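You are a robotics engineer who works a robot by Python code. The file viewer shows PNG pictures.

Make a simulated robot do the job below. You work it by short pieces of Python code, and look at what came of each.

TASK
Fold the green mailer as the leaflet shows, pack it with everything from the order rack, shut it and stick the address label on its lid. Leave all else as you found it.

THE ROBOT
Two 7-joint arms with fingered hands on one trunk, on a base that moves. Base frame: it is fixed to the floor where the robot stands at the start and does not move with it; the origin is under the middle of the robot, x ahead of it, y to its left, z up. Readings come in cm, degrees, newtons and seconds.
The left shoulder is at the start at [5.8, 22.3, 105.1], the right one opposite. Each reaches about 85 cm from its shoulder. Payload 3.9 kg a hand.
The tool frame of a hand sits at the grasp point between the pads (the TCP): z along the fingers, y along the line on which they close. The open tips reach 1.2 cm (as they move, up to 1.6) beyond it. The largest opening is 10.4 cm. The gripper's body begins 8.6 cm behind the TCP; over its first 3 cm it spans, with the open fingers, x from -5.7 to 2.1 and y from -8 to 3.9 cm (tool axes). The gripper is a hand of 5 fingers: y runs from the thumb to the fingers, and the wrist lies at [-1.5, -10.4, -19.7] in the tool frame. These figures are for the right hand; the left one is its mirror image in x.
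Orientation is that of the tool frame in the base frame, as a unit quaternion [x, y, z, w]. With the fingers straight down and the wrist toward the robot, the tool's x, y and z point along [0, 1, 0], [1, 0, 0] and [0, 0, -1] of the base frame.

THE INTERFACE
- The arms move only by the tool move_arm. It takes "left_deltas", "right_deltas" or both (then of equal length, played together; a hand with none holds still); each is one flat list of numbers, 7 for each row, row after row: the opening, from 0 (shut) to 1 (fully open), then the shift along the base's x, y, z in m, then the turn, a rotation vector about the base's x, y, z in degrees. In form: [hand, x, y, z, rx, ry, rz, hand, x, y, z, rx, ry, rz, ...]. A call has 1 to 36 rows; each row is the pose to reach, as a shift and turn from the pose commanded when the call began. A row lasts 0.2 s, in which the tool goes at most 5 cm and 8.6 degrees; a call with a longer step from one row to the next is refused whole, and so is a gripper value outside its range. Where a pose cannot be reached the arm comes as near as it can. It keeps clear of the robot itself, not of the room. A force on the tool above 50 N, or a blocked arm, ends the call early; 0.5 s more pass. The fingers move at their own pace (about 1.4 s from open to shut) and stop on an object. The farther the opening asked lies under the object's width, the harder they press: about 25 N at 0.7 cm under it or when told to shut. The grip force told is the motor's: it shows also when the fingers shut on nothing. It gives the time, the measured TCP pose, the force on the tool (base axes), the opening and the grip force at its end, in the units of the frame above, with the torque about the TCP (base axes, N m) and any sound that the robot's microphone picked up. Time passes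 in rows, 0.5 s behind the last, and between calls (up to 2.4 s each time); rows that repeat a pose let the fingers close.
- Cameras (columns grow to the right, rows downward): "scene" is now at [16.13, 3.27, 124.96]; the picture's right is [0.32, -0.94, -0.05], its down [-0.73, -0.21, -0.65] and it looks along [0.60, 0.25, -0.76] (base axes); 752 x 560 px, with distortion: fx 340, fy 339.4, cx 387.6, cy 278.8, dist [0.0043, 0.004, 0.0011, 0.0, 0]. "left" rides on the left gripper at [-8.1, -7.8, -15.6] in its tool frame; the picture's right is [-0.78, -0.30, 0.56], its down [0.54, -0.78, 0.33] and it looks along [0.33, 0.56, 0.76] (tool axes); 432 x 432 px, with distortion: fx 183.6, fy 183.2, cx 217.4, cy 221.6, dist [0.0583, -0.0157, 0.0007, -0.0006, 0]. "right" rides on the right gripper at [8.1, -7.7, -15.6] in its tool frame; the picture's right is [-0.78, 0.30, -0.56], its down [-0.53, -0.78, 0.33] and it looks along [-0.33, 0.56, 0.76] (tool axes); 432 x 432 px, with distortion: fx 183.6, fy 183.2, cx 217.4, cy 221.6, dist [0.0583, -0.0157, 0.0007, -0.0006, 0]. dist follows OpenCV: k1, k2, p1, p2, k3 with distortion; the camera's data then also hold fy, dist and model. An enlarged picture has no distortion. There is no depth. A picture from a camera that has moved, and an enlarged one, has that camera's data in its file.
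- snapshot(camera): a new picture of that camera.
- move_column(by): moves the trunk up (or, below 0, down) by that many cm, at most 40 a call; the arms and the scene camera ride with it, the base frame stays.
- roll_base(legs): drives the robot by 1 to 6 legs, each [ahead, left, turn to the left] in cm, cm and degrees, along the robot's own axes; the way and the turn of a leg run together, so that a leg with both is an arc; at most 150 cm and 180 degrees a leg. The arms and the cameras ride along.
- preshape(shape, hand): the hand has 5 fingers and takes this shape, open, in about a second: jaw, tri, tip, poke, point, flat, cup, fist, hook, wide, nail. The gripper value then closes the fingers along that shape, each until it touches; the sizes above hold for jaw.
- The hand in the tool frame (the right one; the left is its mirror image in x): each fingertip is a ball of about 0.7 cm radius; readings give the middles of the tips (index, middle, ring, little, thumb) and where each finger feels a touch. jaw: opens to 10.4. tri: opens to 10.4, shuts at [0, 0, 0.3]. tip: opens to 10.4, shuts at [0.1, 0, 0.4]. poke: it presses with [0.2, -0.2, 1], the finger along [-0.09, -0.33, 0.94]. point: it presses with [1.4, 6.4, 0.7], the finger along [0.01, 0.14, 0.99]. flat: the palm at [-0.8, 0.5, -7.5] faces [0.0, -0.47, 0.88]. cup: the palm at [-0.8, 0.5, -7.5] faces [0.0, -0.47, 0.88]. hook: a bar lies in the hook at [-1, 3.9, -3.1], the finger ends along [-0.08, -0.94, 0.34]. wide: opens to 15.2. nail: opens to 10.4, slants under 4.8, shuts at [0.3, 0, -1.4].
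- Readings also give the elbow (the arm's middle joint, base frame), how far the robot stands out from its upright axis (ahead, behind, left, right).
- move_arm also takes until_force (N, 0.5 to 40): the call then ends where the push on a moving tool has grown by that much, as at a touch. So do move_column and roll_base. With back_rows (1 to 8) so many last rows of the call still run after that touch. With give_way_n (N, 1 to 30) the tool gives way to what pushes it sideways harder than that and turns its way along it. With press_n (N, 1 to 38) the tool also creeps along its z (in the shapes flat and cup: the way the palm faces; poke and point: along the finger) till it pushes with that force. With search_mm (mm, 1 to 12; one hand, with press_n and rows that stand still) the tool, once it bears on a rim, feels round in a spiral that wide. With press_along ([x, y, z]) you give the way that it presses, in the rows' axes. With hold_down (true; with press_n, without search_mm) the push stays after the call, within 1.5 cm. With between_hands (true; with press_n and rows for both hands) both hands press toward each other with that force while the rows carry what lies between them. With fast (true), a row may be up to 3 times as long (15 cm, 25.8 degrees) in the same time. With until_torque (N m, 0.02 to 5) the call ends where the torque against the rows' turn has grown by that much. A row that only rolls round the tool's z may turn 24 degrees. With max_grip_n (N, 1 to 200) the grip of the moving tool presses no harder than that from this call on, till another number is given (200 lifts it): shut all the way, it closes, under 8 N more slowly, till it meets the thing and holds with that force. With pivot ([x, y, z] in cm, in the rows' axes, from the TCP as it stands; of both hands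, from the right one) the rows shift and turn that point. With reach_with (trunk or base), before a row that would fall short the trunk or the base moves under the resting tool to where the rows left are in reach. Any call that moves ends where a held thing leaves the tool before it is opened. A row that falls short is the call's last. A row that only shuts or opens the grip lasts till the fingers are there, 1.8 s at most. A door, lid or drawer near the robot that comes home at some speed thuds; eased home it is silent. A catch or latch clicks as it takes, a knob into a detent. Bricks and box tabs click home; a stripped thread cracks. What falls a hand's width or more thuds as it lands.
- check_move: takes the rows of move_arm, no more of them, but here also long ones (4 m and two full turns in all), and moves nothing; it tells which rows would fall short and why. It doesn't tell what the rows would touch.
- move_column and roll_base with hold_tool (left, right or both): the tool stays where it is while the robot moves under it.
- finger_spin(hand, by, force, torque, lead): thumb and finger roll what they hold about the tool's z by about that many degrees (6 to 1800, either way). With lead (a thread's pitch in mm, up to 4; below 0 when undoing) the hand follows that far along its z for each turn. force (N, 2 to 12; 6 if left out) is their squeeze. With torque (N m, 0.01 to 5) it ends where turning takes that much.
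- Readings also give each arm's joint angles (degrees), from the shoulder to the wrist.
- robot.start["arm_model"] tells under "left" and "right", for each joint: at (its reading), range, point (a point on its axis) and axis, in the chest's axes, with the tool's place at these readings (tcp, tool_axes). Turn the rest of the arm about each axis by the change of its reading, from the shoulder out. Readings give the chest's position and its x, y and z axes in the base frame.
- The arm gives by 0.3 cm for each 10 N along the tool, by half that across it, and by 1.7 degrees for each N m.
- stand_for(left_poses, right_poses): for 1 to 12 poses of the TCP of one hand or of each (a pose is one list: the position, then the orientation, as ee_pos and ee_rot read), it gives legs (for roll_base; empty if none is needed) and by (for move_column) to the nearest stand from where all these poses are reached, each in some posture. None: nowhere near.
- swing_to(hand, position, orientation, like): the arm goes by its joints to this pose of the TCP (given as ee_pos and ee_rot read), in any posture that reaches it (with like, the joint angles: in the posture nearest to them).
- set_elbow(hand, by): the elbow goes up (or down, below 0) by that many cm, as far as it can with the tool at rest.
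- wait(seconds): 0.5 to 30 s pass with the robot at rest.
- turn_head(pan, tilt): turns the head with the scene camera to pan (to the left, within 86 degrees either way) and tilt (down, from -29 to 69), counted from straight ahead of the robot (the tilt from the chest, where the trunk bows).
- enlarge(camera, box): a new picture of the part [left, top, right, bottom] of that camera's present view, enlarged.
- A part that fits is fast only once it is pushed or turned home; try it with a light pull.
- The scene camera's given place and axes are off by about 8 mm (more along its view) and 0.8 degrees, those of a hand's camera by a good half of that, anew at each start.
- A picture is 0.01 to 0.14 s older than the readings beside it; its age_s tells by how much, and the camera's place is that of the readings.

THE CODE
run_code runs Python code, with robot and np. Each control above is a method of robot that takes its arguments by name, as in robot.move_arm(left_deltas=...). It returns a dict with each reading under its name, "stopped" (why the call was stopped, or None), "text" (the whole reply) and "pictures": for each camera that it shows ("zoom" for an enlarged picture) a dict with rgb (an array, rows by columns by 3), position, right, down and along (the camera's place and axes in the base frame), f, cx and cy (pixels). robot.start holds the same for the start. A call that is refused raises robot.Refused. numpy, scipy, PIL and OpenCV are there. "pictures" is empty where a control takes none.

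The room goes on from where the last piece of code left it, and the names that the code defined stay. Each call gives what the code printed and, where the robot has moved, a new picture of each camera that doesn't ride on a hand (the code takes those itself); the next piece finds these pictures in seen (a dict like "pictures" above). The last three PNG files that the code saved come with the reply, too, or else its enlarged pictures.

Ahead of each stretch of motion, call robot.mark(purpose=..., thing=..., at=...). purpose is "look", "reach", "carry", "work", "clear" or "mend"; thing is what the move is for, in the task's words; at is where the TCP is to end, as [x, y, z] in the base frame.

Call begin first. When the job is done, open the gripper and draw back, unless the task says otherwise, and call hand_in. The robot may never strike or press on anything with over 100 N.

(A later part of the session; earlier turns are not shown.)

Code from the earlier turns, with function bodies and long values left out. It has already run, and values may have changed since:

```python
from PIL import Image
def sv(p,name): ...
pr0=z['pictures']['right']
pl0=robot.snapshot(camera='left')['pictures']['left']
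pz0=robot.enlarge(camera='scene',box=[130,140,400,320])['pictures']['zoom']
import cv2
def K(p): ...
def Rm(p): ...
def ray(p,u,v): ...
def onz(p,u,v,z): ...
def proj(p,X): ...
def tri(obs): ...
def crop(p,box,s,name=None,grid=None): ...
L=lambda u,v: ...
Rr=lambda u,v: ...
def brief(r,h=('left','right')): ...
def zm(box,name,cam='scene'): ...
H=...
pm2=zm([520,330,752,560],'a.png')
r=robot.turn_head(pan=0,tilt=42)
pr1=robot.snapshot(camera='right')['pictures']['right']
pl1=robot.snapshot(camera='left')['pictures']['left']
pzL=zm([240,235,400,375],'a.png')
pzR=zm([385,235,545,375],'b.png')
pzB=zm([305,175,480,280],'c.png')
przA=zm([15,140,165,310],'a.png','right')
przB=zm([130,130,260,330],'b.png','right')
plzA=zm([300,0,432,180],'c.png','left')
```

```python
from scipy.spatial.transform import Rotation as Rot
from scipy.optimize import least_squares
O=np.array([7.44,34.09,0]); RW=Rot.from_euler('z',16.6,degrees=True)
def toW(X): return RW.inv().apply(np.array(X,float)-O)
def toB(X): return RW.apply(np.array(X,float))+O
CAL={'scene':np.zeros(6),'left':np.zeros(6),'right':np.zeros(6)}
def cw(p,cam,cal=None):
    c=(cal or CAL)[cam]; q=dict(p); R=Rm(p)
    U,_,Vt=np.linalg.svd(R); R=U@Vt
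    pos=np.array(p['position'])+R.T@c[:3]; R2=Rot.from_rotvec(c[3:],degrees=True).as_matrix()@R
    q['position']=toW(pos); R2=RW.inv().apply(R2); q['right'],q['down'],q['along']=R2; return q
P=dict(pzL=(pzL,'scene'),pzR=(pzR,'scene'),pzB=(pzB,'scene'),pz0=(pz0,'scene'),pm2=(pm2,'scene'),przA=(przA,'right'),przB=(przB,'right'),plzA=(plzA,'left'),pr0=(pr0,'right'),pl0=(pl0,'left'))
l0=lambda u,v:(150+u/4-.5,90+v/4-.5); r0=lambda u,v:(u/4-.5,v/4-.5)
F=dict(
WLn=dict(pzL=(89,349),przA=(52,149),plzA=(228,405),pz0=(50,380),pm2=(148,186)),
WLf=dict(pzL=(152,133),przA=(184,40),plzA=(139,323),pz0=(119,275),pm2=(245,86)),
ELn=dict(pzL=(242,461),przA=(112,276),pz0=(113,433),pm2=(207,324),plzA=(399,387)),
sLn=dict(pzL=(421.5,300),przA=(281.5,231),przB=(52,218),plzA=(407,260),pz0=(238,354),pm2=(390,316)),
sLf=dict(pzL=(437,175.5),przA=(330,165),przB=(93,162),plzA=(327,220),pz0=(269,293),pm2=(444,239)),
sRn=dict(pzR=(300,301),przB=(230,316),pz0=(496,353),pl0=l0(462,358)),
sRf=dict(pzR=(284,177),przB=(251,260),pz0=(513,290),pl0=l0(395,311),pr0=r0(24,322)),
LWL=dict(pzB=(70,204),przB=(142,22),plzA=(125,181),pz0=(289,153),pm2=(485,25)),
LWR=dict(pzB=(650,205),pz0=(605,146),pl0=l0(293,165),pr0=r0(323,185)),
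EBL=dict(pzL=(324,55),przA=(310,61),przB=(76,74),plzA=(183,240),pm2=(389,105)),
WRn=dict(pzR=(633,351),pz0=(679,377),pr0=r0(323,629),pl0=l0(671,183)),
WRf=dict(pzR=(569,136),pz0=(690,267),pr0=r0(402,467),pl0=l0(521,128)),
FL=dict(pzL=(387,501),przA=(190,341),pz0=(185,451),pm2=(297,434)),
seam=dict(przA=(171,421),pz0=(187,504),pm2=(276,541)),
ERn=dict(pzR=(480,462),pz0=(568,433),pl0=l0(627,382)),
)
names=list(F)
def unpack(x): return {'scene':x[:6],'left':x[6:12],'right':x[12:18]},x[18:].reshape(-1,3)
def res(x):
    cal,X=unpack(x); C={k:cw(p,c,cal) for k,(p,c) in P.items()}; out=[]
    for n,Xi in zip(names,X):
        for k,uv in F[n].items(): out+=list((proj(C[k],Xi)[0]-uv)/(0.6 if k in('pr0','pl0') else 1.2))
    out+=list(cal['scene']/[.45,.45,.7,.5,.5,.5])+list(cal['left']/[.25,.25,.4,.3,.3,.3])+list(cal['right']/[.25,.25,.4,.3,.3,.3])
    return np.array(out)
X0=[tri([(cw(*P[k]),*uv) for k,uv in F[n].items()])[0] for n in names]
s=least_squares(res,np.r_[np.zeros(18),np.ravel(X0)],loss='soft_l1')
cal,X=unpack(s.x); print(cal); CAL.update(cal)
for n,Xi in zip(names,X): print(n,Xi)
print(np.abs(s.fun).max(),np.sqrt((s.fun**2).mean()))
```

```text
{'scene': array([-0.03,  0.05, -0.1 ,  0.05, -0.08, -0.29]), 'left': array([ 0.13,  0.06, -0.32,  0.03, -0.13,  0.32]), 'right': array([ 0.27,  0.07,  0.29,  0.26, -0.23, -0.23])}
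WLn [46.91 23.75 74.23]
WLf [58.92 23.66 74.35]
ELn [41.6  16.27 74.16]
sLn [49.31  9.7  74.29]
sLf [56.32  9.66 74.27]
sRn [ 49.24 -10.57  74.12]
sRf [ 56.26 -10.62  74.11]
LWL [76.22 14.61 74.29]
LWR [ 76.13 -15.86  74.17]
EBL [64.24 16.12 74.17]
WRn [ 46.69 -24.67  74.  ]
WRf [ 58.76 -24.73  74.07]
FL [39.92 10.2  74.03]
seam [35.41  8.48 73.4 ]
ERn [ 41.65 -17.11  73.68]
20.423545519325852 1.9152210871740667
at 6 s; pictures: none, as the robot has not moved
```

```python
from PIL import ImageDraw
def ortho(p,cam,z,a0,a1,l0,l1,s=20,name=None,grid=True,step=2):
    q=cw(p,cam); A,Lq=np.meshgrid(np.arange(a1,a0,-1/s),np.arange(l1,l0,-1/s),indexing='ij')
    Xs=np.stack([A.ravel(),Lq.ravel(),np.full(A.size,z)],1)
    c=(Xs-q['position'])@Rm(q).T; x=c[:,0]/c[:,2];y=c[:,1]/c[:,2]
    d=q.get('dist',None)
    if d is not None:
        r2=x*x+y*y;k=1+d[0]*r2+d[1]*r2*r2; x,y=x*k+2*d[2]*x*y+d[3]*(r2+2*x*x),y*k+d[2]*(r2+2*y*y)+2*d[3]*x*y
    u=(x*q['f']+q['cx']).reshape(A.shape).astype('f4');v=(y*q.get('fy',q['f'])+q['cy']).reshape(A.shape).astype('f4')
    im=cv2.remap(np.ascontiguousarray(p['rgb']),u,v,cv2.INTER_CUBIC)
    if name:
        I=Image.fromarray(im); D=ImageDraw.Draw(I,'RGBA')
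        if grid:
            for a in range(int(np.ceil(a0/step))*step,int(a1)+1,step): y_=(a1-a)*s; D.line([(0,y_),(I.width,y_)],fill=(255,255,0,60)); D.text((2,y_-10),str(a),fill=(255,0,0,255))
            for l in range(int(np.ceil(l0/step))*step,int(l1)+1,step): x_=(l1-l)*s; D.line([(x_,0),(x_,I.height)],fill=(255,255,0,60)); D.text((x_+2,2),str(l),fill=(255,0,0,255))
        I.save(name)
    return im
ortho(pz0,'scene',74.2,34,88,-28,28,18,'a.png')
qL=cw(pzL,'scene');qR=cw(pzR,'scene');qB=cw(pzB,'scene')
for n,q,uv in [('frontcrease',qL,(600,361)),('backcrease',qL,(520,124)),('sideLcrease',qL,(408,240)),('outerLtop n',qL,(246,363)),('outerLtop f',qL,(296,123)),('innerL n',qL,(238,354)),('earLcrease',qL,(400,430)),('earLtip',qL,(262,369)),('notch',qL,(651,479)),('tab',qL,(94,300)),('tabroot',qL,(103,300)),('slot edges',qL,(416,300)),('slot e2',qL,(427,300)),('slot a',qL,(420,326)),('slot a',qL,(423,274)),('sideRcrease',qR,(312,240)),('outerRtop',qR,(476,365)),('innerR',qR,(483,355)),('earRcrease',qR,(326,430)),('FR',qR,(335,502)),('lidcrease',qB,(450,345)),('tuckcrease',qB,(490,172)),('lidwingcreaseR',qB,(552,260)),('lidwingcreaseL',qB,(167,260)),('lidRcorner',qB,(541,173)),('tuckR',qB,(529,165)),('lidwing tip',qB,(660,266)),('backear R crease',qB,(586,400)),('backearR',qB,(722,438)),('backearR2',qB,(711,373)),('backearR3',qB,(655,352))]:
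    print(n,onz(q,*uv,74.2))
```

```text
frontcrease [46.21  1.76 74.2 ]
backcrease [59.57  5.9  74.2 ]
sideLcrease [52.62 10.64 74.2 ]
outerLtop n [46.18 16.89 74.2 ]
outerLtop f [59.68 16.85 74.2 ]
innerL n [46.63 17.31 74.2 ]
earLcrease [42.97  9.96 74.2 ]
earLtip [45.88 16.15 74.2 ]
notch [40.72 -0.38 74.2 ]
tab [49.42 24.18 74.2 ]
tabroot [49.42 23.78 74.2 ]
slot edges [49.35  9.95 74.2 ]
slot e2 [49.35  9.46 74.2 ]
slot a [48.    9.64 74.2 ]
slot a [50.74  9.77 74.2 ]
sideRcrease [ 52.51 -11.45  74.2 ]
outerRtop [ 45.92 -17.69  74.2 ]
innerR [ 46.41 -18.08  74.2 ]
earRcrease [ 42.87 -10.91  74.2 ]
FR [ 39.68 -10.87  74.2 ]
lidcrease [65.9  -4.88 74.2 ]
tuckcrease [78.84 -7.61 74.2 ]
lidwingcreaseR [ 71.89 -10.33  74.2 ]
lidwingcreaseL [71.98  9.21 74.2 ]
lidRcorner [ 78.75 -10.35  74.2 ]
tuckR [79.42 -9.75 74.2 ]
lidwing tip [ 71.42 -15.75  74.2 ]
backear R crease [ 62.29 -11.07  74.2 ]
backearR [ 59.91 -17.04  74.2 ]
backearR2 [ 63.99 -17.18  74.2 ]
backearR3 [ 65.38 -14.7   74.2 ]
at 6 s; pictures: a.png
```

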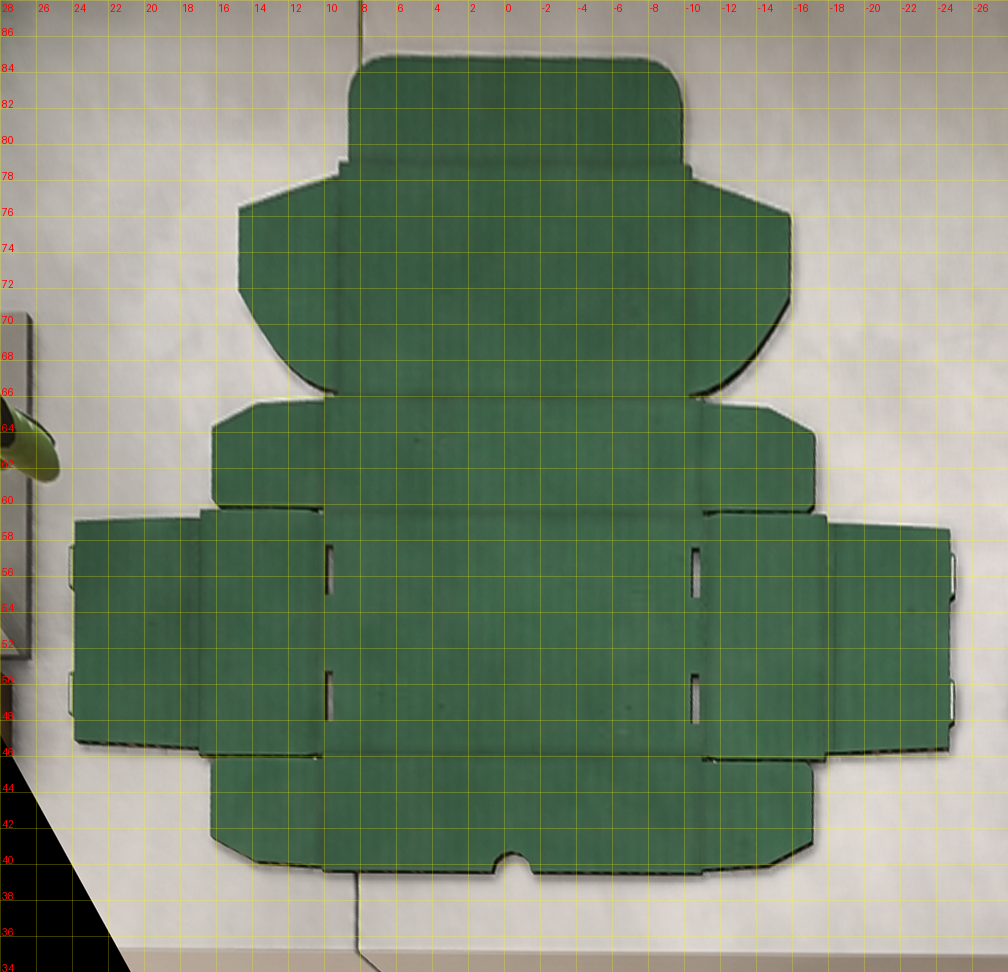

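```python
R0=Rot.from_matrix(np.array([[0,1,0],[1,0,0],[0,0,-1.]]).T)
def ori(yaw=0,tilt=0,roll=0):
    # tilt>0: tool y (fingers' side) rises, fingers point forward; roll about tool y
    return Rot.from_euler('z',yaw,degrees=True)*R0*Rot.from_euler('x',-tilt,degrees=True)*Rot.from_euler('y',roll,degrees=True)
print(ori(0,20).as_matrix().T)
S={'r':r}
def pose(h,r=None):
    r=r or S['r']; return toW(r[h+'_ee_pos']),RW.inv()*Rot.from_quat(r[h+'_ee_rot'])
def tips(h,r=None):
    r=r or S['r']; p,R=pose(h,r); return p+R.apply(np.array(r[h+'_fingertips']))
def ypr(R):
    e=(R*R0.inv()).as_euler('ZYX',degrees=True); return np.array([e[0],-e[1],e[2]])
def show(r=None,hs=('left','right')):
    r=r or S['r']; print(f"t={r['time_s']} stopped={r['stopped']}")
    for h in hs:
        p,R=pose(h,r)
        print(f" {h}: p {p} ytr {ypr(R)} F {RW.inv().apply(r[h+'_wrist_force'])} w {r[h+'_width']} g {r[h+'_grasp_force']} q {r[h+'_joint angles']} el {toW(r[h+'_elbow'])}")
    known=('time_s','stopped','text','pictures','trunk travel left (down, up)','robot x, y, heading','stands out','chest position','chest axes','head pan, tilt')
    for k,v in r.items():
        if k in known or any(k.endswith(e) for e in('_ee_pos','_ee_rot','_wrist_force','_ft_torque','_width','_grasp_force','_joint angles','_elbow','_shape','_fingertips')): continue
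        print('  ',k,':',v)
AM=robot.start['arm_model']
def fk(h,q,r=None):
    r=r or S['r']; m=AM[h]; R=Rot.identity(); t=np.zeros(3); pts=[]
    for i in range(7):
        P_=np.array(m['point'][i]); pts.append(R.apply(P_)+t)
        Ri=Rot.from_rotvec(np.array(m['axis'][i])*np.radians(q[i]-m['at'][i]))
        t=R.apply(P_-Ri.apply(P_))+t; R=R*Ri
    C=RW.inv()*Rot.from_matrix(np.array(r['chest axes']).T); c=toW(r['chest position'])
    return C.apply(R.apply(m['tcp'])+t)+c, C*R*Rot.from_matrix(np.array(m['tool_axes']).T), C.apply(np.array(pts))+c
def ik(h,p,R,q0=None,off=(0,0,0),r=None):
    r=r or S['r']; q0=np.array(q0 if q0 is not None else r[h+'_joint angles'],float); lo,hi=np.array(AM[h]['range']).T
    def f(q):
        a,b,_=fk(h,q,r); return np.r_[a+off-p,(b*R.inv()).as_rotvec()*30,(q-q0)*0.002]
    s=least_squares(f,np.clip(q0,lo+2.1,hi-2.1),bounds=(lo+2,hi-2)); return s.x,np.linalg.norm(s.fun[:6]),fk(h,s.x,r)[2]+off
for h in('left','right'): print(fk(h,r[h+'_joint angles'])[0],pose(h)[0],ypr(pose(h)[1]))
for h,p,R in [('right',(40,-6,76),ori(0,20)),('right',(40,-6,76),ori(0,40)),('right',(40,-6,76),ori(30,30)),('left',(56,5,75),ori(-90)),('left',(56,5,75),ori(-60)),('right',(69,-13,76),ori(50,25))]:
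    q,e,pts=ik(h,np.array(p),R); print(h,p,q,round(e,2),'el',pts[3],'wr',pts[5])
```

```text
[[ 0.    1.    0.  ]
 [ 0.94  0.    0.34]
 [ 0.34  0.   -0.94]]
[35.07 45.11 96.67] [35.06 45.4  96.49] [-0.09 -0.09 -0.07]
[43.48  0.21 98.12] [43.66  0.4  98.17] [-0.02  0.07 -0.09]
right (40, -6, 76) [ 100.05   17.33 -125.73  136.21 -162.    102.22  -50.29] 0.0 el [ 37.41 -30.94 104.15] wr [23.45 -7.5  90.97]
right (40, -6, 76) [ 108.13   -5.17 -145.    132.58 -160.49  113.    -23.29] 2.3 el [ 38.07 -18.63 108.27] wr [21.05 -6.83 86.15]
right (40, -6, 76) [   4.82   26.6   -23.93  137.63 -162.     53.12 -170.  ] 2.78 el [  4.99 -36.65  75.35] wr [ 26.15 -19.35  88.44]
left (56, 5, 75) [ 56.19   6.22 -21.78  72.5   56.48 -97.81 -59.45] 0.0 el [30.71 24.7  83.97] wr [57.49 15.44 94.72]
left (56, 5, 75) [ 48.85   9.49 -24.1   88.29  44.61 -87.86 -27.74] 0.0 el [27.66 26.49 81.09] wr [52.07 14.79 94.72]
right (69, -13, 76) [ 100.85   30.85 -126.25   64.2  -158.29  -19.55 -104.37] 0.0 el [ 34.61 -38.14 104.51] wr [ 58.71 -27.6   89.47]
at 6 s; pictures: none, as the robot has not moved
```

```python
ql=np.array(r['left_joint angles'])
import itertools
for sg in itertools.product([1,-1],repeat=3):
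    q=ql.copy(); q[[2,4,6]]*=sg
    for s6 in (1,-1):
        q2=q.copy(); q2[5]*=s6
        p,R,pts=fk('right',q2)
        if np.linalg.norm(p-[35,-45.4,96.5])<5: print(q2,p,ypr(R))
rng=np.random.default_rng(0)
def iks(h,p,R,n=24,off=(0,0,0)):
    lo,hi=np.array(AM[h]['range']).T; out=[]
    for i in range(n):
        q,e,pts=ik(h,np.array(p,float),R,rng.uniform(lo,hi),off)
        if e<0.1: out.append((np.minimum(q-lo,hi-q).min(),q,pts[3]))
    out.sort(key=lambda t:-t[0]); return out
for p,R in [((40,-6,76),ori(0,20)),((40,-6,76),ori(20,30)),((52,-14,80),ori(90,0))]:
    print(p,ypr(R))
    for m,q,el in iks('right',p,R)[:10]: print('  ',round(m),q.round(),el.round())
```

```text
[   7.2   65.4   49.2  124.1   78.  -106.1   15. ] [ 34.94 -45.99  96.67] [-0.03  0.    0.02]
[   7.2   65.4   49.2  124.1   78.  -106.1  -15. ] [ 34.72 -47.95  96.5 ] [ 23.56  -3.68 -17.53]
(40, -6, 76) [ 0. 20.  0.]
   8 [ 20.  16. -52. 136. -27. -94.  46.] [ 13. -30.  74.]
   8 [ -3.  -9. -33. 136. -36. -74.  15.] [  0. -16.  73.]
   8 [  37.   25.  -67.  136.  -19. -102.   64.] [ 20. -35.  78.]
   8 [ 106.   12. -131.  136.   22.  -99.  138.] [ 38. -28. 108.]
   8 [  71.   29.  -99.  136.    0. -107.   98.] [ 32. -37.  91.]
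   7 [  -3.  -10.  -33.  136.  144.   74. -165.] [  0. -16.  73.]
   6 [ 117.    1. -141.  136.   29.  -92.  153.] [ 37. -22. 114.]
   3 [ 102.   16. -127.  136. -161.  102.  -48.] [ 38. -30. 105.]
   2 [ 100.   17. -126.  136. -162.  102.  -50.] [ 37. -31. 104.]
   2 [  39.   26.  -69.  136.  162.  102. -114.] [ 21. -35.  79.]
(40, -6, 76) [20. 30. -0.]
   5 [ -3.  10. -28. 139.  -9. -57.  12.] [  0. -28.  73.]
   5 [ -9.  -2. -21. 139.  -4. -55.  -6.] [ -3. -21.  73.]
   5 [ -3.  10. -28. 139.  -9. -57.  11.] [  0. -28.  73.]
   5 [ 18.  34. -52. 139. -19. -65.  49.] [ 11. -40.  78.]
   5 [ 12.  29. -45. 139. -17. -63.  40.] [  8. -38.  76.]
   5 [ 48.  44. -83. 139. -21. -75.  75.] [ 21. -44.  86.]
   5 [ 55.  44. -91. 139. -20. -76.  81.] [ 23. -44.  88.]
   5 [  81.   39. -118.  139.  -18.  -83.  101.] [ 30. -42.  96.]
   5 [  79.   40. -116.  139.  -18.  -83.   99.] [ 30. -42.  95.]
   3 [  24.   38.  -58.  139.  161.   67. -125.] [ 13. -41.  79.]
(52, -14, 80) [90. -0.  0.]
   44 [ 84.  43. -77.  88. -73.  68. 128.] [ 30. -44.  99.]
   38 [ 73.  40. -59.  88. -83.  77. 130.] [ 30. -42.  94.]
   31 [ 110.   41. -116.   88.  -46.   50.  116.] [ 31. -43. 109.]
   23 [ 61.  31. -37.  88. -97.  92. 130.] [ 29. -38.  88.]
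   20 [ 117.   38. -127.   88.  -35.   45.  109.] [ 32. -41. 112.]
   17 [ 119.   37. -130.   88.  -31.   44.  106.] [ 32. -41. 113.]
   13 [  56.   23.  -24.   88.   73. -102.  -52.] [ 29. -35.  85.]
   12 [  55.   21.  -22.   88.   71. -103.  -52.] [ 29. -34.  85.]
   5 [  53.   14.  -14.   88.   63. -110.  -55.] [ 29. -30.  83.]
   2 [-64. 142.  55.  88. 143. -46. -70.] [ 32. -42. 112.]
at 6 s; pictures: none, as the robot has not moved
```

```python
def mark(purpose,thing,p): robot.mark(purpose=purpose,thing=thing,at=[float(v) for v in toB(p)])
def quatB(R): return [float(v) for v in (RW*R).as_quat()]
mark('reach','front wall of the green mailer',(40,-7,88))
r=robot.move_column(by=12); S['r']=r; show()
print(r['chest position'],r['chest axes'])
sol=iks('right',(40,-7,88),ori(10,20),n=40)
for m,q,el in sol[:14]: print('  ',round(m),q.round(),el.round())
```

```text
t=7.8 stopped=None
 left: p [ 35.11  45.39 108.36] ytr [-0.18 -0.21 -0.3 ] F [-0.11  0.34 -0.1 ] w 10.37 g 0.1 q [9.7, 65.4, 35.3, 119.6, 73.1, -103.6, 14.3] el [  5.23  52.1  105.87]
 right: p [ 43.63   0.45 109.98] ytr [ 0.07 -0.46 -0.34] F [-0.5  -0.27  0.7 ] w 10.34 g 0.1 q [106.0, 18.5, -82.7, 109.4, -110.4, 96.9, -91.8] el [ 32.8  -31.04 126.  ]
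[5.63, 33.34, 118.01] [[0.9581, 0.2843, -0.0359], [-0.2846, 0.9587, -0.002], [0.0338, 0.0121, 0.9994]]
   11 [ -3.  -3. -25. 133. -15. -73.   9.] [  1. -20.  85.]
   11 [  2.   5. -30. 133. -15. -76.  18.] [  3. -25.  85.]
   11 [ -4.  -5. -23. 133. -15. -73.   6.] [  0. -19.  85.]
   11 [  7.  13. -36. 133. -13. -78.  29.] [  6. -29.  86.]
   11 [ 13.  20. -42. 133. -12. -80.  38.] [  9. -33.  87.]
   11 [ 22.  28. -52. 133.  -9. -83.  50.] [ 13. -37.  90.]
   11 [ 33.  34. -64. 133.  -6. -84.  63.] [ 17. -40.  94.]
   11 [ 40.  36. -71. 133.  -5. -85.  69.] [ 19. -41.  96.]
   11 [ 66.  38. -98. 133.   1. -86.  91.] [ 26. -41. 106.]
   11 [  67.   38. -100.  133.    1.  -86.   93.] [ 26. -41. 106.]
   11 [  94.   28. -128.  133.    8.  -83.  119.] [ 32. -37. 118.]
   9 [ 103.   20. -138.  133.   11.  -81.  131.] [ 33. -33. 123.]
   6 [ -8. -17. -18. 133. -16. -69.  -8.] [ -2. -13.  87.]
   2 [ -9. -21. -16. 133. -15. -68. -13.] [ -2. -10.  88.]
at 8 s; pictures: scene
```

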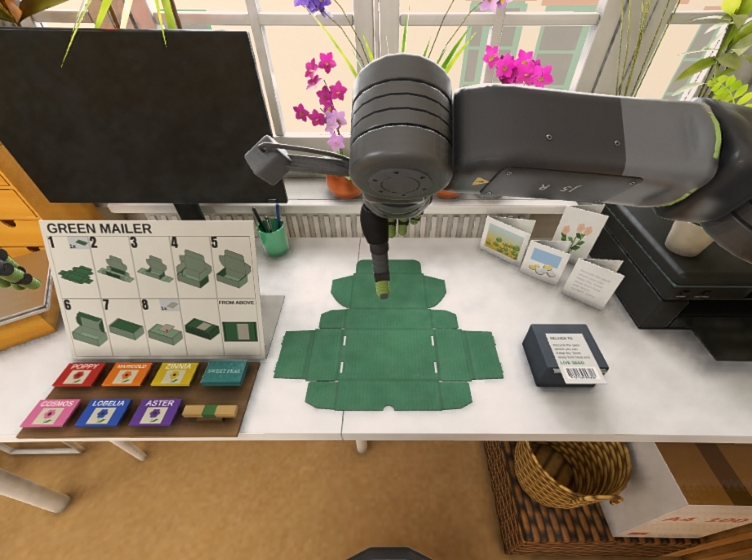

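```python
ps4=seen['scene']
pk4=zm([10,345,270,445],'a.png'); pd4=zm([505,310,625,400],'b.png'); zm([55,295,175,360],'c.png'); pm4=zm([260,250,510,435],None)
pf4=zm([205,295,275,355],None)
```

```text
at 8 s; pictures: a.png, b.png, c.png
```

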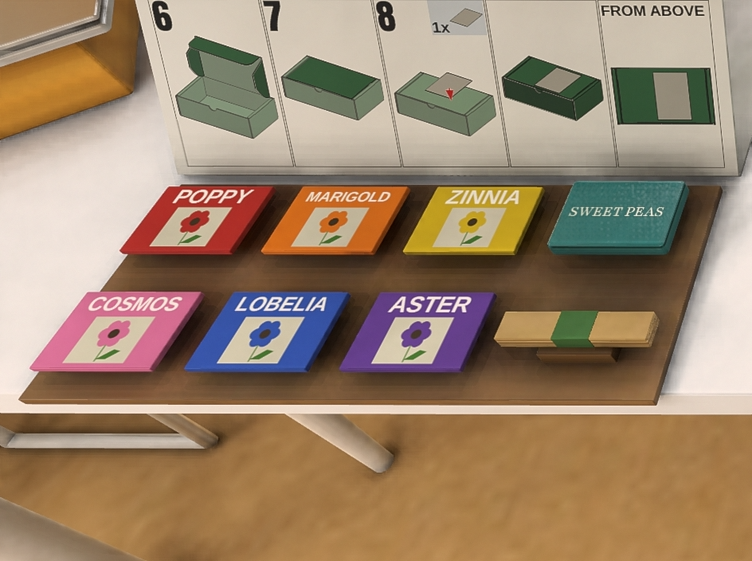

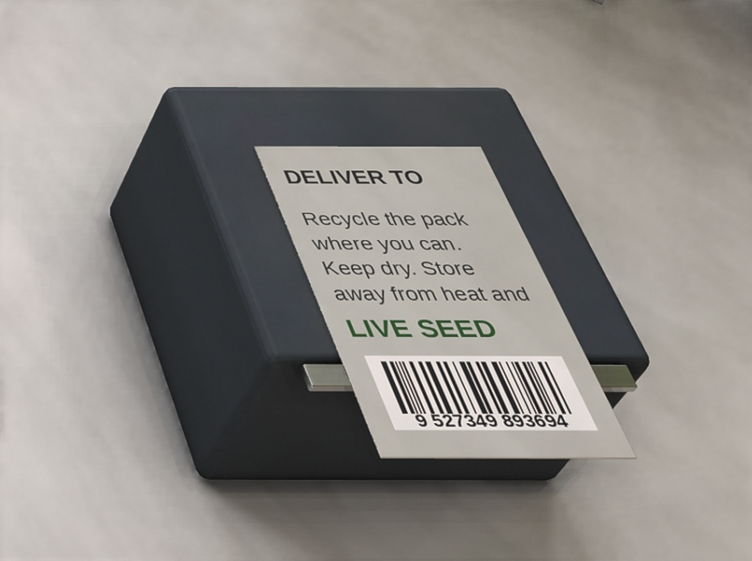

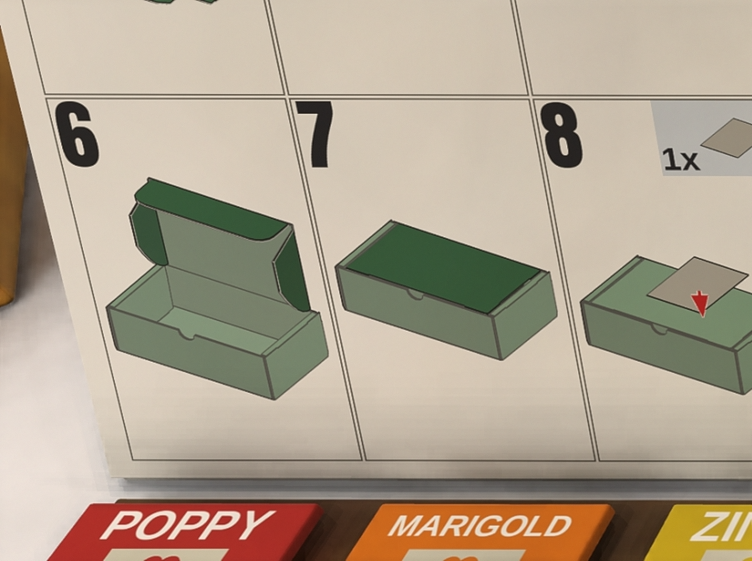

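```python
mark('reach','front wall of the green mailer',(41,-7,95))
try:
    r=robot.swing_to(hand='right',position=[float(v) for v in toB((41,-7,95))],orientation=quatB(ori(5,15)),like=[30,36,-58,133,-4,-92,58]); S['r']=r; show()
    r=robot.preshape(shape='nail',hand='right'); S['r']=r; show(hs=['right']); print(r['right_fingertips'])
except robot.Refused as e: print('refused',e)
```

```text
t=13.4 stopped=None
 left: p [ 35.14  45.45 108.41] ytr [-0.18 -0.02 -0.16] F [-0.18 -0.26 -0.7 ] w 10.37 g 0.0 q [10.0, 65.5, 35.3, 119.4, 73.2, -103.7, 14.3] el [  5.29  52.36 105.58]
 right: p [41.02 -6.96 94.91] ytr [ 5.01 14.67  0.1 ] F [-0.7  0.1 -0.3] w 10.37 g 0.1 q [46.3, 28.1, -59.5, 134.6, 9.2, -102.7, 62.7] el [ 23.38 -36.9   97.63]
t=14.3 stopped=None
 right: p [41.02 -6.98 94.97] ytr [ 5.02 14.83  0.07] F [0.24 0.45 0.3 ] w 10.17 g 0.0 q [46.9, 28.4, -59.9, 134.6, 9.6, -102.6, 63.2] el [ 23.53 -36.46  97.86]
[[0.0, 5.62, 0.27], [-0.89, -0.28, -4.33], [-2.43, -0.83, -4.97], [-3.66, -0.97, -5.54], [0.08, -5.91, 0.22]]
at 14 s; pictures: scene
```

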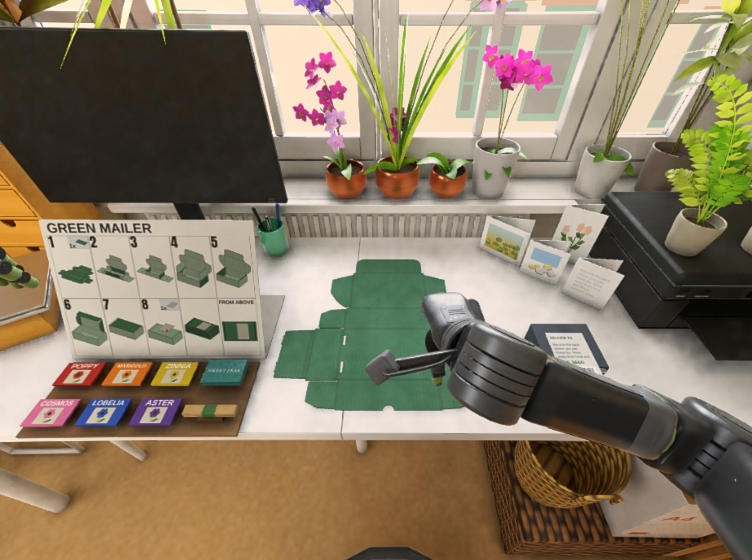

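```python
from scipy.spatial.transform import Slerp
G={'left':1.0,'right':1.0}
def dense(h,wps):
    p0,Ra=pose(h); pts=[(p0,Ra,G[h])]
    for w in wps:
        pp,RR,gg=(list(w)+[None,None])[:3]
        pts.append((np.array(pp,float) if pp is not None else pts[-1][0],RR if RR is not None else pts[-1][1],gg if gg is not None else pts[-1][2]))
    return pts
def plan(L=None,R=None,v=3.5,w=7.5,dg=0.15,hold=0,ease=True):
    W={h:dense(h,x) for h,x in(('left',L),('right',R)) if x}
    n=max(len(x) for x in W.values())
    for x in W.values():
        while len(x)<n: x.append(x[-1])
    vs=np.broadcast_to(v,(n-1,))
    T=[0]
    for i in range(1,n):
        T.append(T[-1]+max(1e-3,*[max(np.linalg.norm(x[i][0]-x[i-1][0])/vs[i-1],np.degrees((x[i][1]*x[i-1][1].inv()).magnitude())/w,abs(x[i][2]-x[i-1][2])/dg) for x in W.values()]))
    T=np.array(T)
    if ease and T[-1]>3:
        N=int(np.ceil(T[-1]+1)); st=np.ones(N); st[0]=st[-1]=.5; ts=np.cumsum(st)/st.sum()*T[-1]
    else:
        N=max(1,int(np.ceil(T[-1]-1e-6))); ts=np.arange(1,N+1)/N*T[-1]
    ts=np.r_[np.minimum(ts,T[-1]),[T[-1]]*hold]; out={}
    for h,x in W.items():
        Ps=np.array([a[0] for a in x]); sl=Slerp(T,Rot.concatenate([a[1] for a in x])); rows=[]
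        for t in ts:
            p=np.array([np.interp(t,T,Ps[:,k]) for k in range(3)]); g=np.interp(t,T,[a[2] for a in x])
            rows.append([g,*(RW.apply(p-x[0][0])/100),*RW.apply((sl(t)*x[0][1].inv()).as_rotvec(degrees=True))])
        out[h+'_deltas']=np.array(rows)
    return out
def flat(o): return {k:[float(a) for a in v.ravel()] for k,v in o.items()}
def chk(L=None,R=None,**k):
    o=plan(L,R,**k); print(len(list(o.values())[0]),'rows:',robot.check_move(**flat(o))['text'][:700])
LOG=[]
def mv(L=None,R=None,v=3.5,w=7.5,dg=0.15,hold=0,ease=True,quiet=False,**kw):
    o=plan(L,R,v,w,dg,hold,ease); n=len(list(o.values())[0]); assert n<=36,n
    r=robot.move_arm(**flat(o),**kw); S['r']=r; LOG.append(r)
    for k,a in o.items(): G[k.split('_')[0]]=float(a[-1,0])
    if not quiet: show(r,[k.split('_')[0] for k in o])
    return r
def snap(cam,name=None):
    p=robot.snapshot(camera=cam)['pictures'][cam]
    if name: sv(p,name)
    return p
def look(cam,X,half=60,name=None):
    p=robot.snapshot(camera=cam)['pictures'][cam]; u,v=proj(cw(p,cam),X)[0]; Hh,Ww=p['rgb'].shape[:2]; hv=half*Hh/Ww
    u=np.clip(u,half,Ww-half); v=np.clip(v,hv,Hh-hv)
    return zm([int(u-half),int(v-hv),int(u+half),int(v+hv)],name,cam)
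Lw=[((45,25,100),ori(-30),0.8),((55,6,82),ori(-70),0.55)]
Rw=[((40,-6.5,88),ori(5,17),0.6),((39,-6,81),ori(5,20),0.35)]
chk(Lw,Rw)
```

```text
16 rows: every row is in reach
left fingertips at the last pose, as now bent (base frame): [[61.4, 50.4, 81.9], [62.8, 51.3, 81.8], [64.2, 52.2, 82.2], [65.2, 53.4, 84.1], [54.9, 60.1, 82.0]]
right fingertips at the last pose, as now bent (base frame): [[51.5, 41.4, 82.7], [45.2, 38.0, 85.0], [45.1, 36.2, 85.4], [45.1, 35.0, 86.0], [41.4, 37.4, 78.8]]
at 14 s; pictures: scene
```

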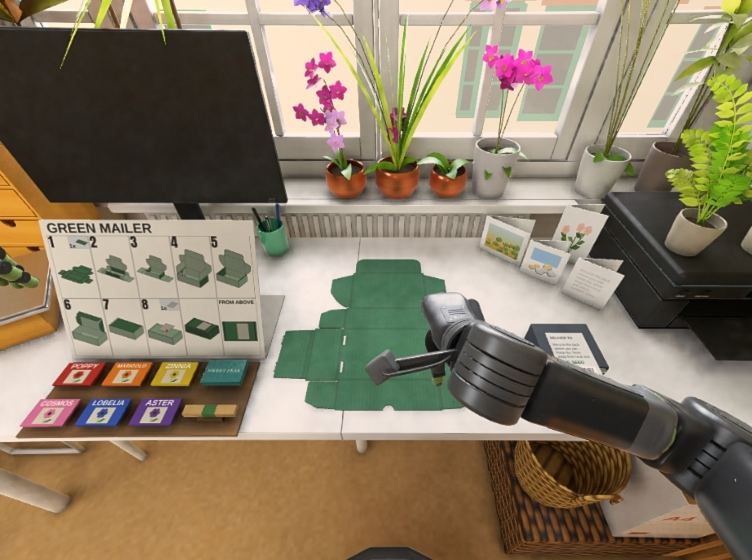

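```python
mark('reach','base panel and front wall of the green mailer',(55,6,82))
r=mv(Lw,Rw); print(r['right_fingertips'],tips('right'),tips('left'))
snap('left','a.png'); look('left',pose('right')[0],45,'b.png'); look('right',pose('right')[0],60,'c.png')
```

```text
t=18.6 stopped=None
 left: p [55.03  5.71 82.32] ytr [-69.77   0.14   0.07] F [0.44 1.12 0.3 ] w 5.82 g 0.0 q [51.4, 19.0, -45.3, 71.4, 67.0, -69.9, -39.2] el [26.5  31.24 98.68]
 right: p [39.08 -5.99 81.04] ytr [ 4.74 20.16  0.1 ] F [-0.22 -0.04 -0.3 ] w 3.62 g 0.0 q [30.5, 31.9, -74.2, 124.0, -18.7, -82.5, 74.3] el [ 16.04 -38.34  92.98]
   left joints allow a turn about the tool's z of : [50.0, -180.0]
   right joints allow a turn about the tool's z of : [80.0, -100.0]
[[0.19, 2.54, -1.37], [-0.91, -0.37, -4.69], [-2.56, -0.68, -5.48], [-3.56, -0.82, -6.15], [0.07, -2.58, -1.53]] [[40.97 -5.65 83.2 ]
 [37.2  -7.07 85.31]
 [36.77 -8.76 85.95]
 [36.49 -9.79 86.52]
 [36.13 -6.17 81.59]] [[55.62  2.05 81.89]
 [57.28  2.7  82.01]
 [58.79  3.27 82.29]
 [60.3   3.6  83.55]
 [53.78  9.25 81.99]]
at 19 s; pictures: scene, a.png, b.png, c.png
```

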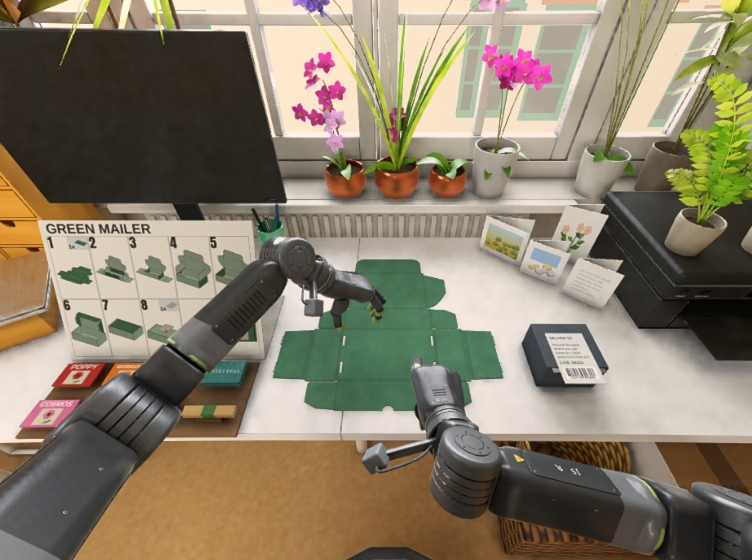

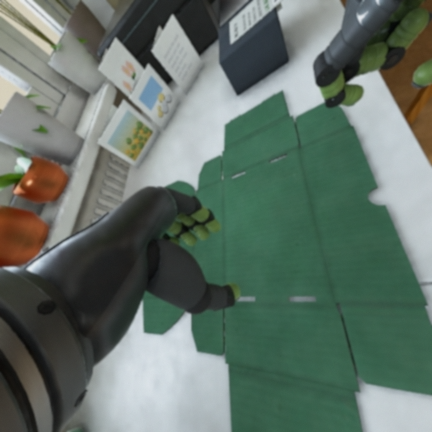

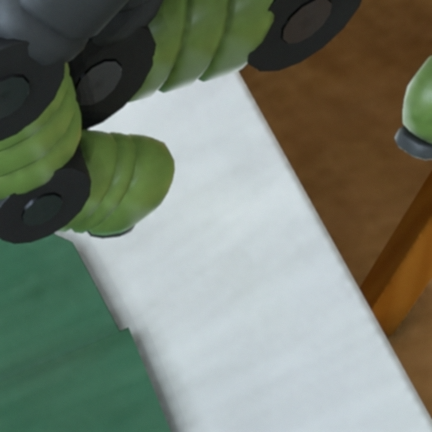

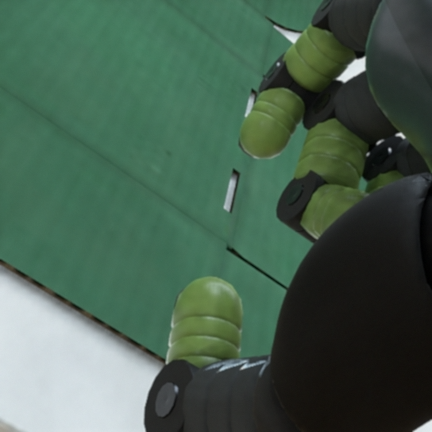

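```python
pa=zm([300,0,432,132],'a.png','left'); pb=look('right',pose('right')[0]+[0,0,2],70,'b.png')
print(proj(cw(pa,'left'),tips('right')), proj(cw(pb,'right'),tips('right')))
p,R=pose('right'); qb=cw(pb,'right')
# tool-frame side view through plane x=0
def sideview(pic,cam,h,name,x0=0,y=(-9,9),z=(-10,3),s=40):
    q=cw(pic,cam); p,R=pose(h); Z,Y=np.meshgrid(np.arange(z[0],z[1],1/s),np.arange(y[0],y[1],1/s),indexing='ij')
    Xs=p+R.apply(np.stack([np.full(Y.size,x0),Y.ravel(),Z.ravel()],1)); uv=proj(q,Xs).astype('f4')
    im=cv2.remap(np.ascontiguousarray(pic['rgb']),uv[:,0].reshape(Y.shape),uv[:,1].reshape(Y.shape),cv2.INTER_CUBIC)
    I=Image.fromarray(im); D=ImageDraw.Draw(I,'RGBA')
    for a in range(z[0],z[1]+1): D.line([(0,(a-z[0])*s),(I.width,(a-z[0])*s)],fill=(255,255,0,60)); D.text((2,(a-z[0])*s),str(a),fill=(255,0,0,255))
    for a in range(y[0],y[1]+1): D.line([((a-y[0])*s,0),((a-y[0])*s,I.height)],fill=(255,255,0,60)); D.text(((a-y[0])*s,2),str(a),fill=(255,0,0,255))
    I.save(name)
sideview(pb,'right','right','c.png')
```

```text
[[159.05 311.47]
 [346.03  84.64]
 [346.15  -3.36]
 [349.33 -69.72]
 [389.43 241.15]] [[220.25 171.57]
 [299.02 244.76]
 [363.28 279.21]
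 [409.61 297.92]
 [179.17 319.96]]
at 19 s; pictures: a.png, b.png, c.png
```

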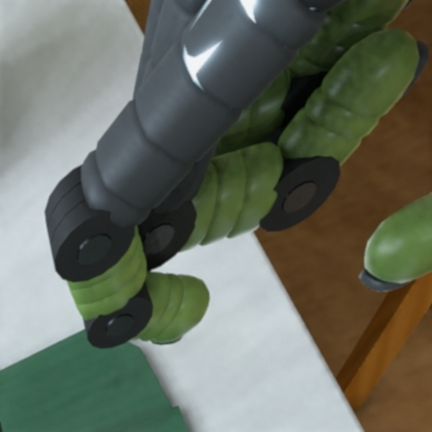

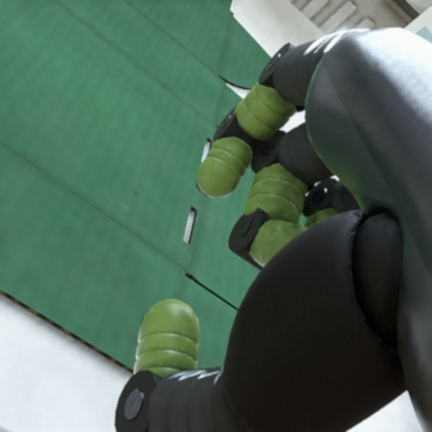

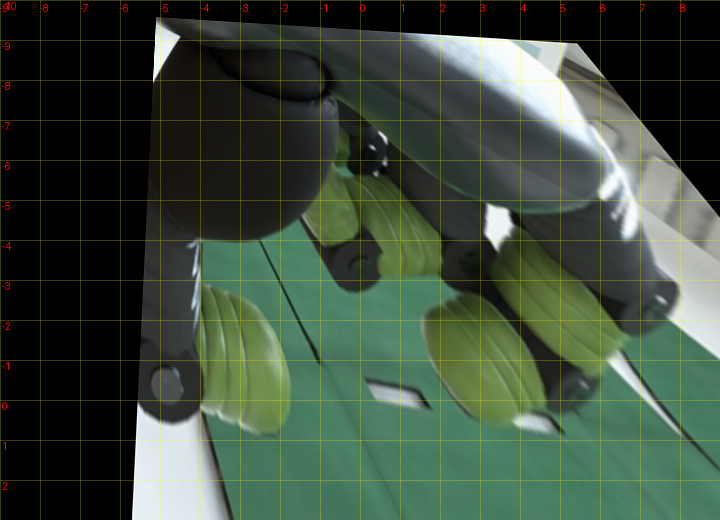

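```python
def intool(q,h,u,v,x0):
    p,R=pose(h); o,w=ray(q,u,v); o=R.inv().apply(o-p); w=R.inv().apply(w); return o+w*(x0-o[0])/w[0]
for x0 in (0.7,0.9,1.1): print('hub',intool(qb,'right',134,404,x0))
print('ball',intool(qb,'right',168,328,0.07),'idx ball',intool(qb,'right',219,174,0.19))
qa=cw(pa,'left')
print('L idx ball',intool(qa,'right',180,303,0.19),'DIP',intool(qa,'right',120,328,1.0),'PIP',intool(qa,'right',94,249,1.1),'nail',intool(qa,'right',180,341,0.19))
print('L thumb ball',intool(qa,'right',396,250,0.07),'nailtip',intool(qa,'right',361,274,0.07),'nail back',intool(qa,'right',400,289,0.07),'thumb top',intool(qa,'right',431,194,0.07),'thumb bottom',intool(qa,'right',431,275,0.07))
Image.fromarray(pa['rgb']).crop((332,170,432,320)).resize((600,900),Image.BICUBIC).save('a.png')
zm([400,55,432,100],'b.png','left')
```

```text
hub [ 0.7  -5.08 -1.75]
hub [ 0.9  -5.15 -2.13]
hub [ 1.1  -5.22 -2.51]
ball [ 0.07 -2.77 -1.06] idx ball [ 0.19  2.45 -1.34]
L idx ball [ 0.19  2.07 -1.45] DIP [ 1.    3.87 -1.82] PIP [ 1.1   5.07 -4.04] nail [ 0.19  1.67 -0.31]
L thumb ball [ 0.07 -2.89 -1.24] nailtip [ 0.07 -2.37 -0.83] nail back [ 0.07 -3.67 -0.09] thumb top [ 0.07 -2.87 -2.44] thumb bottom [ 0.07 -4.25 -0.27]
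at 19 s; pictures: a.png, b.png
```

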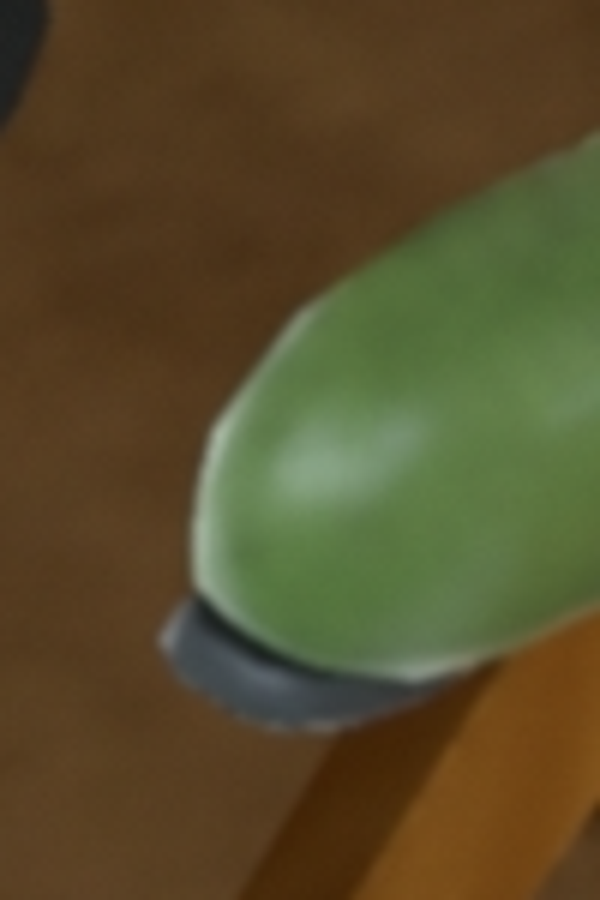

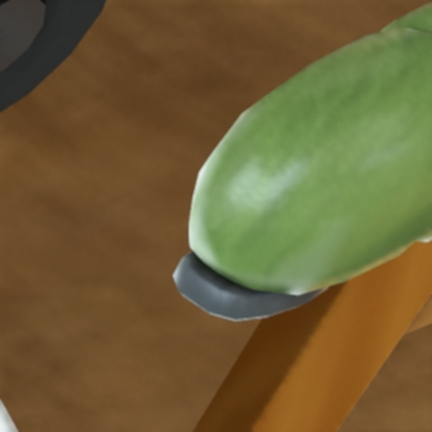

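```python
mark('reach','base panel of the green mailer',(54,4.7,75.3))
r=mv([((54,4.7,76.3),ori(-70),0.55)],[((41.0,-6,77.0),ori(0,5),0.44)],v=2.5)
print(r['right_fingertips'],tips('right')[[0,4]])
mark('work','hold the base panel down',(54,4.7,75.3))
r=mv([(None,)],hold=5,press_n=8,hold_down=True); print(tips('left'))
print(r['text'][-400:])
look('left',tips('right')[4],50,'a.png'); look('right',tips('right')[4],50,'b.png')
```

```text
t=19.7 stopped=None
 left: p [54.02  4.84 76.4 ] ytr [-70.24   0.14   0.07] F [0.47 0.17 0.1 ] w 5.82 g 0.0 q [46.8, 17.0, -46.6, 67.1, 65.5, -64.0, -43.7] el [25.31 30.21 96.41]
 right: p [41.05 -6.31 76.91] ytr [ 0.17  5.13 -0.18] F [ 0.73 -1.05  0.5 ] w 4.55 g 0.1 q [34.0, 27.2, -68.7, 113.6, -0.1, -84.6, 71.0] el [ 18.47 -36.07  92.63]
   left joints allow a turn about the tool's z of : [50.0, -140.0]
   right joints allow a turn about the tool's z of : [60.0, -250.0]
[[0.07, 2.99, -1.38], [-0.91, -0.37, -4.69], [-2.56, -0.68, -5.48], [-3.56, -0.82, -6.15], [0.15, -3.17, -1.54]] [[43.9  -6.23 78.55]
 [37.75 -6.16 78.16]]
t=21.5 stopped=None
 left: p [53.84  4.76 74.89] ytr [-70.24   0.18   0.18] F [-1.68  2.07  8.3 ] w 5.77 g 0.0 q [46.3, 16.1, -46.7, 64.6, 65.7, -62.5, -45.7] el [25.2  29.6  96.03]
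   left_mean force : [-0.48, 0.36, 3.54]
   left_still pressing with : 8
   left_touch : [[-1.0, 3.69, 1.17], [0.71, 3.48, 1.12], None, None, [-0.43, -4.23, 1.22]]
   right_mean force : [-0.1, 0.18, 0.09]
   left joints allow a turn about the tool's z of : [40.0, -140.0]
[[54.46  1.23 74.51]
 [56.05  1.88 74.48]
 [57.58  2.29 74.87]
 [59.09  2.61 76.14]
 [52.56  8.32 74.67]]
8.7, 113.5, 0.0, -84.7, 70.9]
right_elbow: [35.38, 4.82, 92.91]
left joints allow a turn about the tool's z of: [40.0, -140.0]
trunk travel left (down, up): [-29.5, 9.6]
robot x, y, heading: [7.44, 34.1, 16.6]
stands out: [60.8, 37.1, 38.0, 42.5]
chest position: [5.57, 33.12, 117.95]
chest axes: [[0.958, 0.2845, -0.0354], [-0.2847, 0.9586, 0.0], [0.034, 0.0101, 0.9994]]
head pan, tilt: [0.1, 41.9]
at 21 s; pictures: scene, a.png, b.png
```

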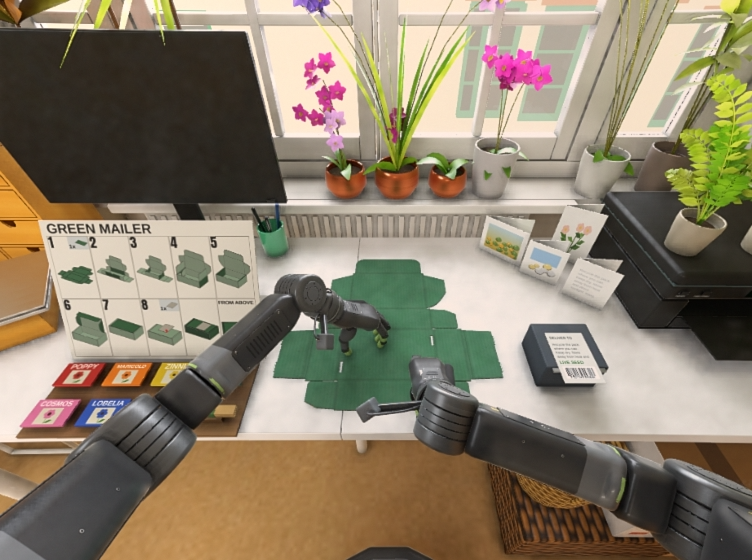

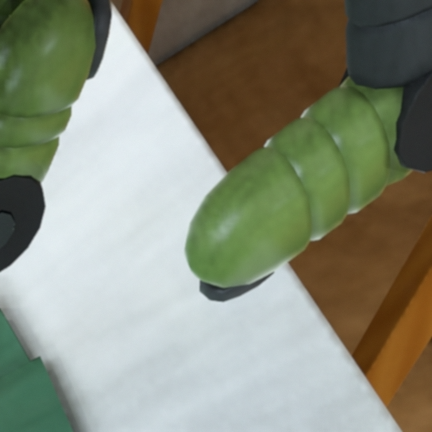

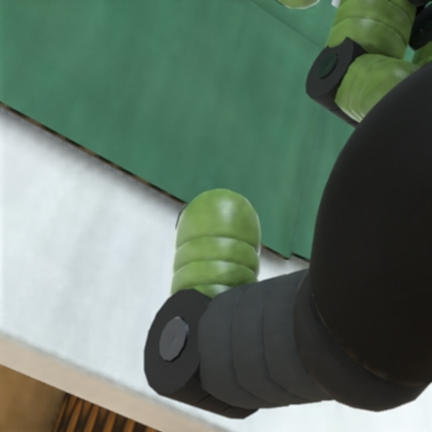

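```python
mark('reach','front wall of the green mailer',(41.4,-6,73.2))
r=mv(R=[((41.4,-6,73.9),ori(0,5))],v=1.6)
r=mv(R=[(None,)],hold=5,press_n=2.5); print(tips('right')[[0,4]])
pa=look('left',tips('right')[4]+[1.5,0,0],45,'a.png'); pb=look('right',tips('right')[4]+[1.5,0,0],50,'b.png')
```

```text
t=22.4 stopped=None
 right: p [41.36 -6.02 73.78] ytr [ 0.17  5.07 -0.09] F [-0.04  0.22  0.1 ] w 4.56 g 0.1 q [32.8, 26.5, -70.5, 108.2, -2.3, -79.6, 72.8] el [ 17.91 -35.49  92.53]
   left_still pressing with : 8
   left_touch : [None, [0.81, 3.53, 1.22], None, None, [-0.37, -4.23, 1.22]]
   right joints allow a turn about the tool's z of : [70.0, -250.0]
t=24.2 stopped=None
 right: p [41.3  -5.95 73.11] ytr [ 0.17  5.07 -0.09] F [-1.45  0.74  0.1 ] w 4.56 g 0.1 q [32.3, 26.3, -70.7, 107.2, -2.9, -78.6, 73.1] el [ 17.74 -35.39  92.13]
   left_mean force : [-0.48, 0.83, 8.19]
   left_still pressing with : 8
   left_touch : [[-0.96, 3.84, 1.21], [0.86, 3.49, 1.17], None, None, [-0.45, -4.11, 1.2]]
   right_mean force : [-0.2, 0.16, 0.1]
   right joints allow a turn about the tool's z of : [70.0, -80.0]
[[44.16 -5.87 74.75]
 [38.01 -5.8  74.36]]
at 24 s; pictures: scene, a.png, b.png
```

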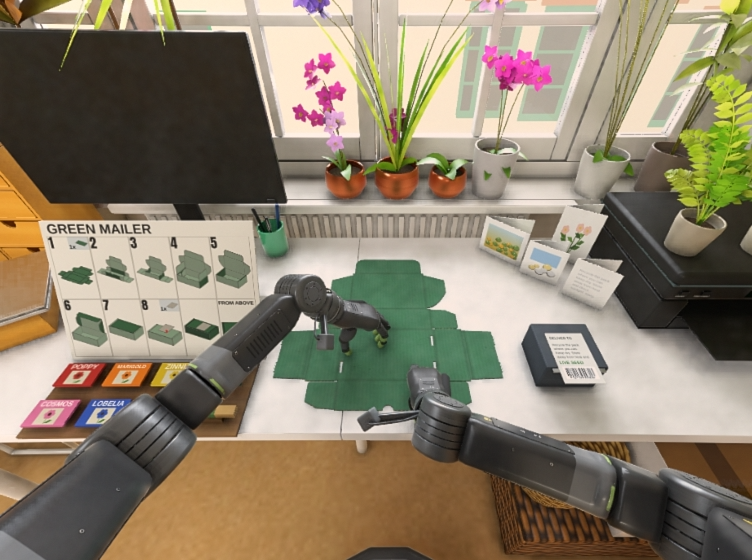

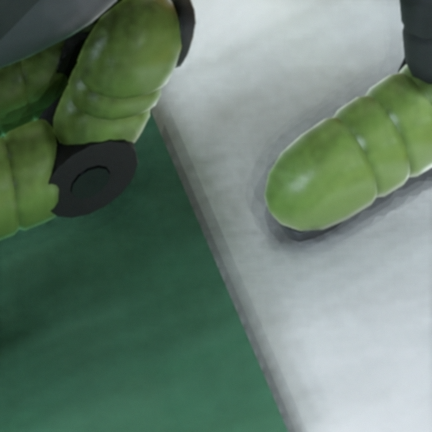

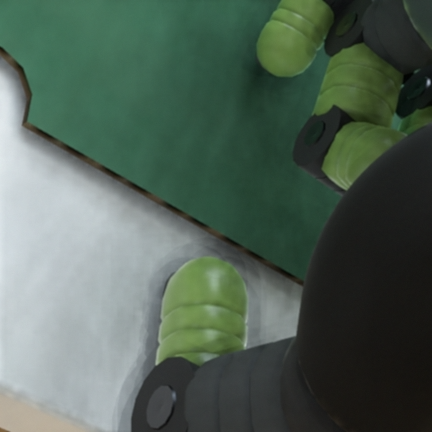

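```python
mark('work','slide the nail under the front wall',(42.6,-6,73))
r=mv(R=[(None,)],hold=3,press_n=3); print(tips('right')[[0,4]])
p=pose('right')[0]
r=mv(R=[(p+[1.4,0,0],)],v=0.25,ease=False,press_n=3); print(tips('right')[[0,4]])
pa=look('left',tips('right')[4]+[1,0,0],40,'a.png'); pb=look('right',tips('right')[4]+[1,0,0],50,'b.png')
```

```text
t=25.2 stopped=None
 right: p [41.5  -6.03 73.14] ytr [0.16 5.   0.  ] F [-1.53  0.46  3.3 ] w 4.56 g 0.1 q [32.3, 26.2, -70.6, 106.9, -2.7, -78.4, 73.0] el [ 17.76 -35.43  92.15]
   left_mean force : [0.72, -0.21, 7.4]
   left_still pressing with : 8
   left_touch : [None, [0.74, 3.49, 1.17], None, None, [-0.42, -3.88, 1.17]]
   right_mean force : [-0.28, -0.39, 2.04]
   right_touch : [None, None, None, None, [-0.27, -3.06, -0.68]]
   right joints allow a turn about the tool's z of : [70.0, -80.0]
[[44.36 -5.95 74.78]
 [38.21 -5.89 74.4 ]]
t=27.1 stopped=None
 right: p [42.52 -5.81 73.22] ytr [ 0.17  4.91 -0.07] F [-4.51  0.61  5.6 ] w 4.71 g 0.0 q [33.3, 25.5, -69.8, 104.9, -1.4, -77.3, 71.9] el [ 18.06 -35.09  92.37]
   left_still pressing with : 8
   left_touch : [[-1.02, 3.86, 1.18], [0.82, 3.55, 1.19], None, None, [-0.4, -4.2, 1.18]]
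   right_touch : [None, None, None, None, [-0.22, -2.67, -0.7]]
   right joints allow a turn about the tool's z of : [70.0, -240.0]
[[45.38 -5.73 74.85]
 [39.27 -5.75 74.37]]
at 27 s; pictures: scene, a.png, b.png
```

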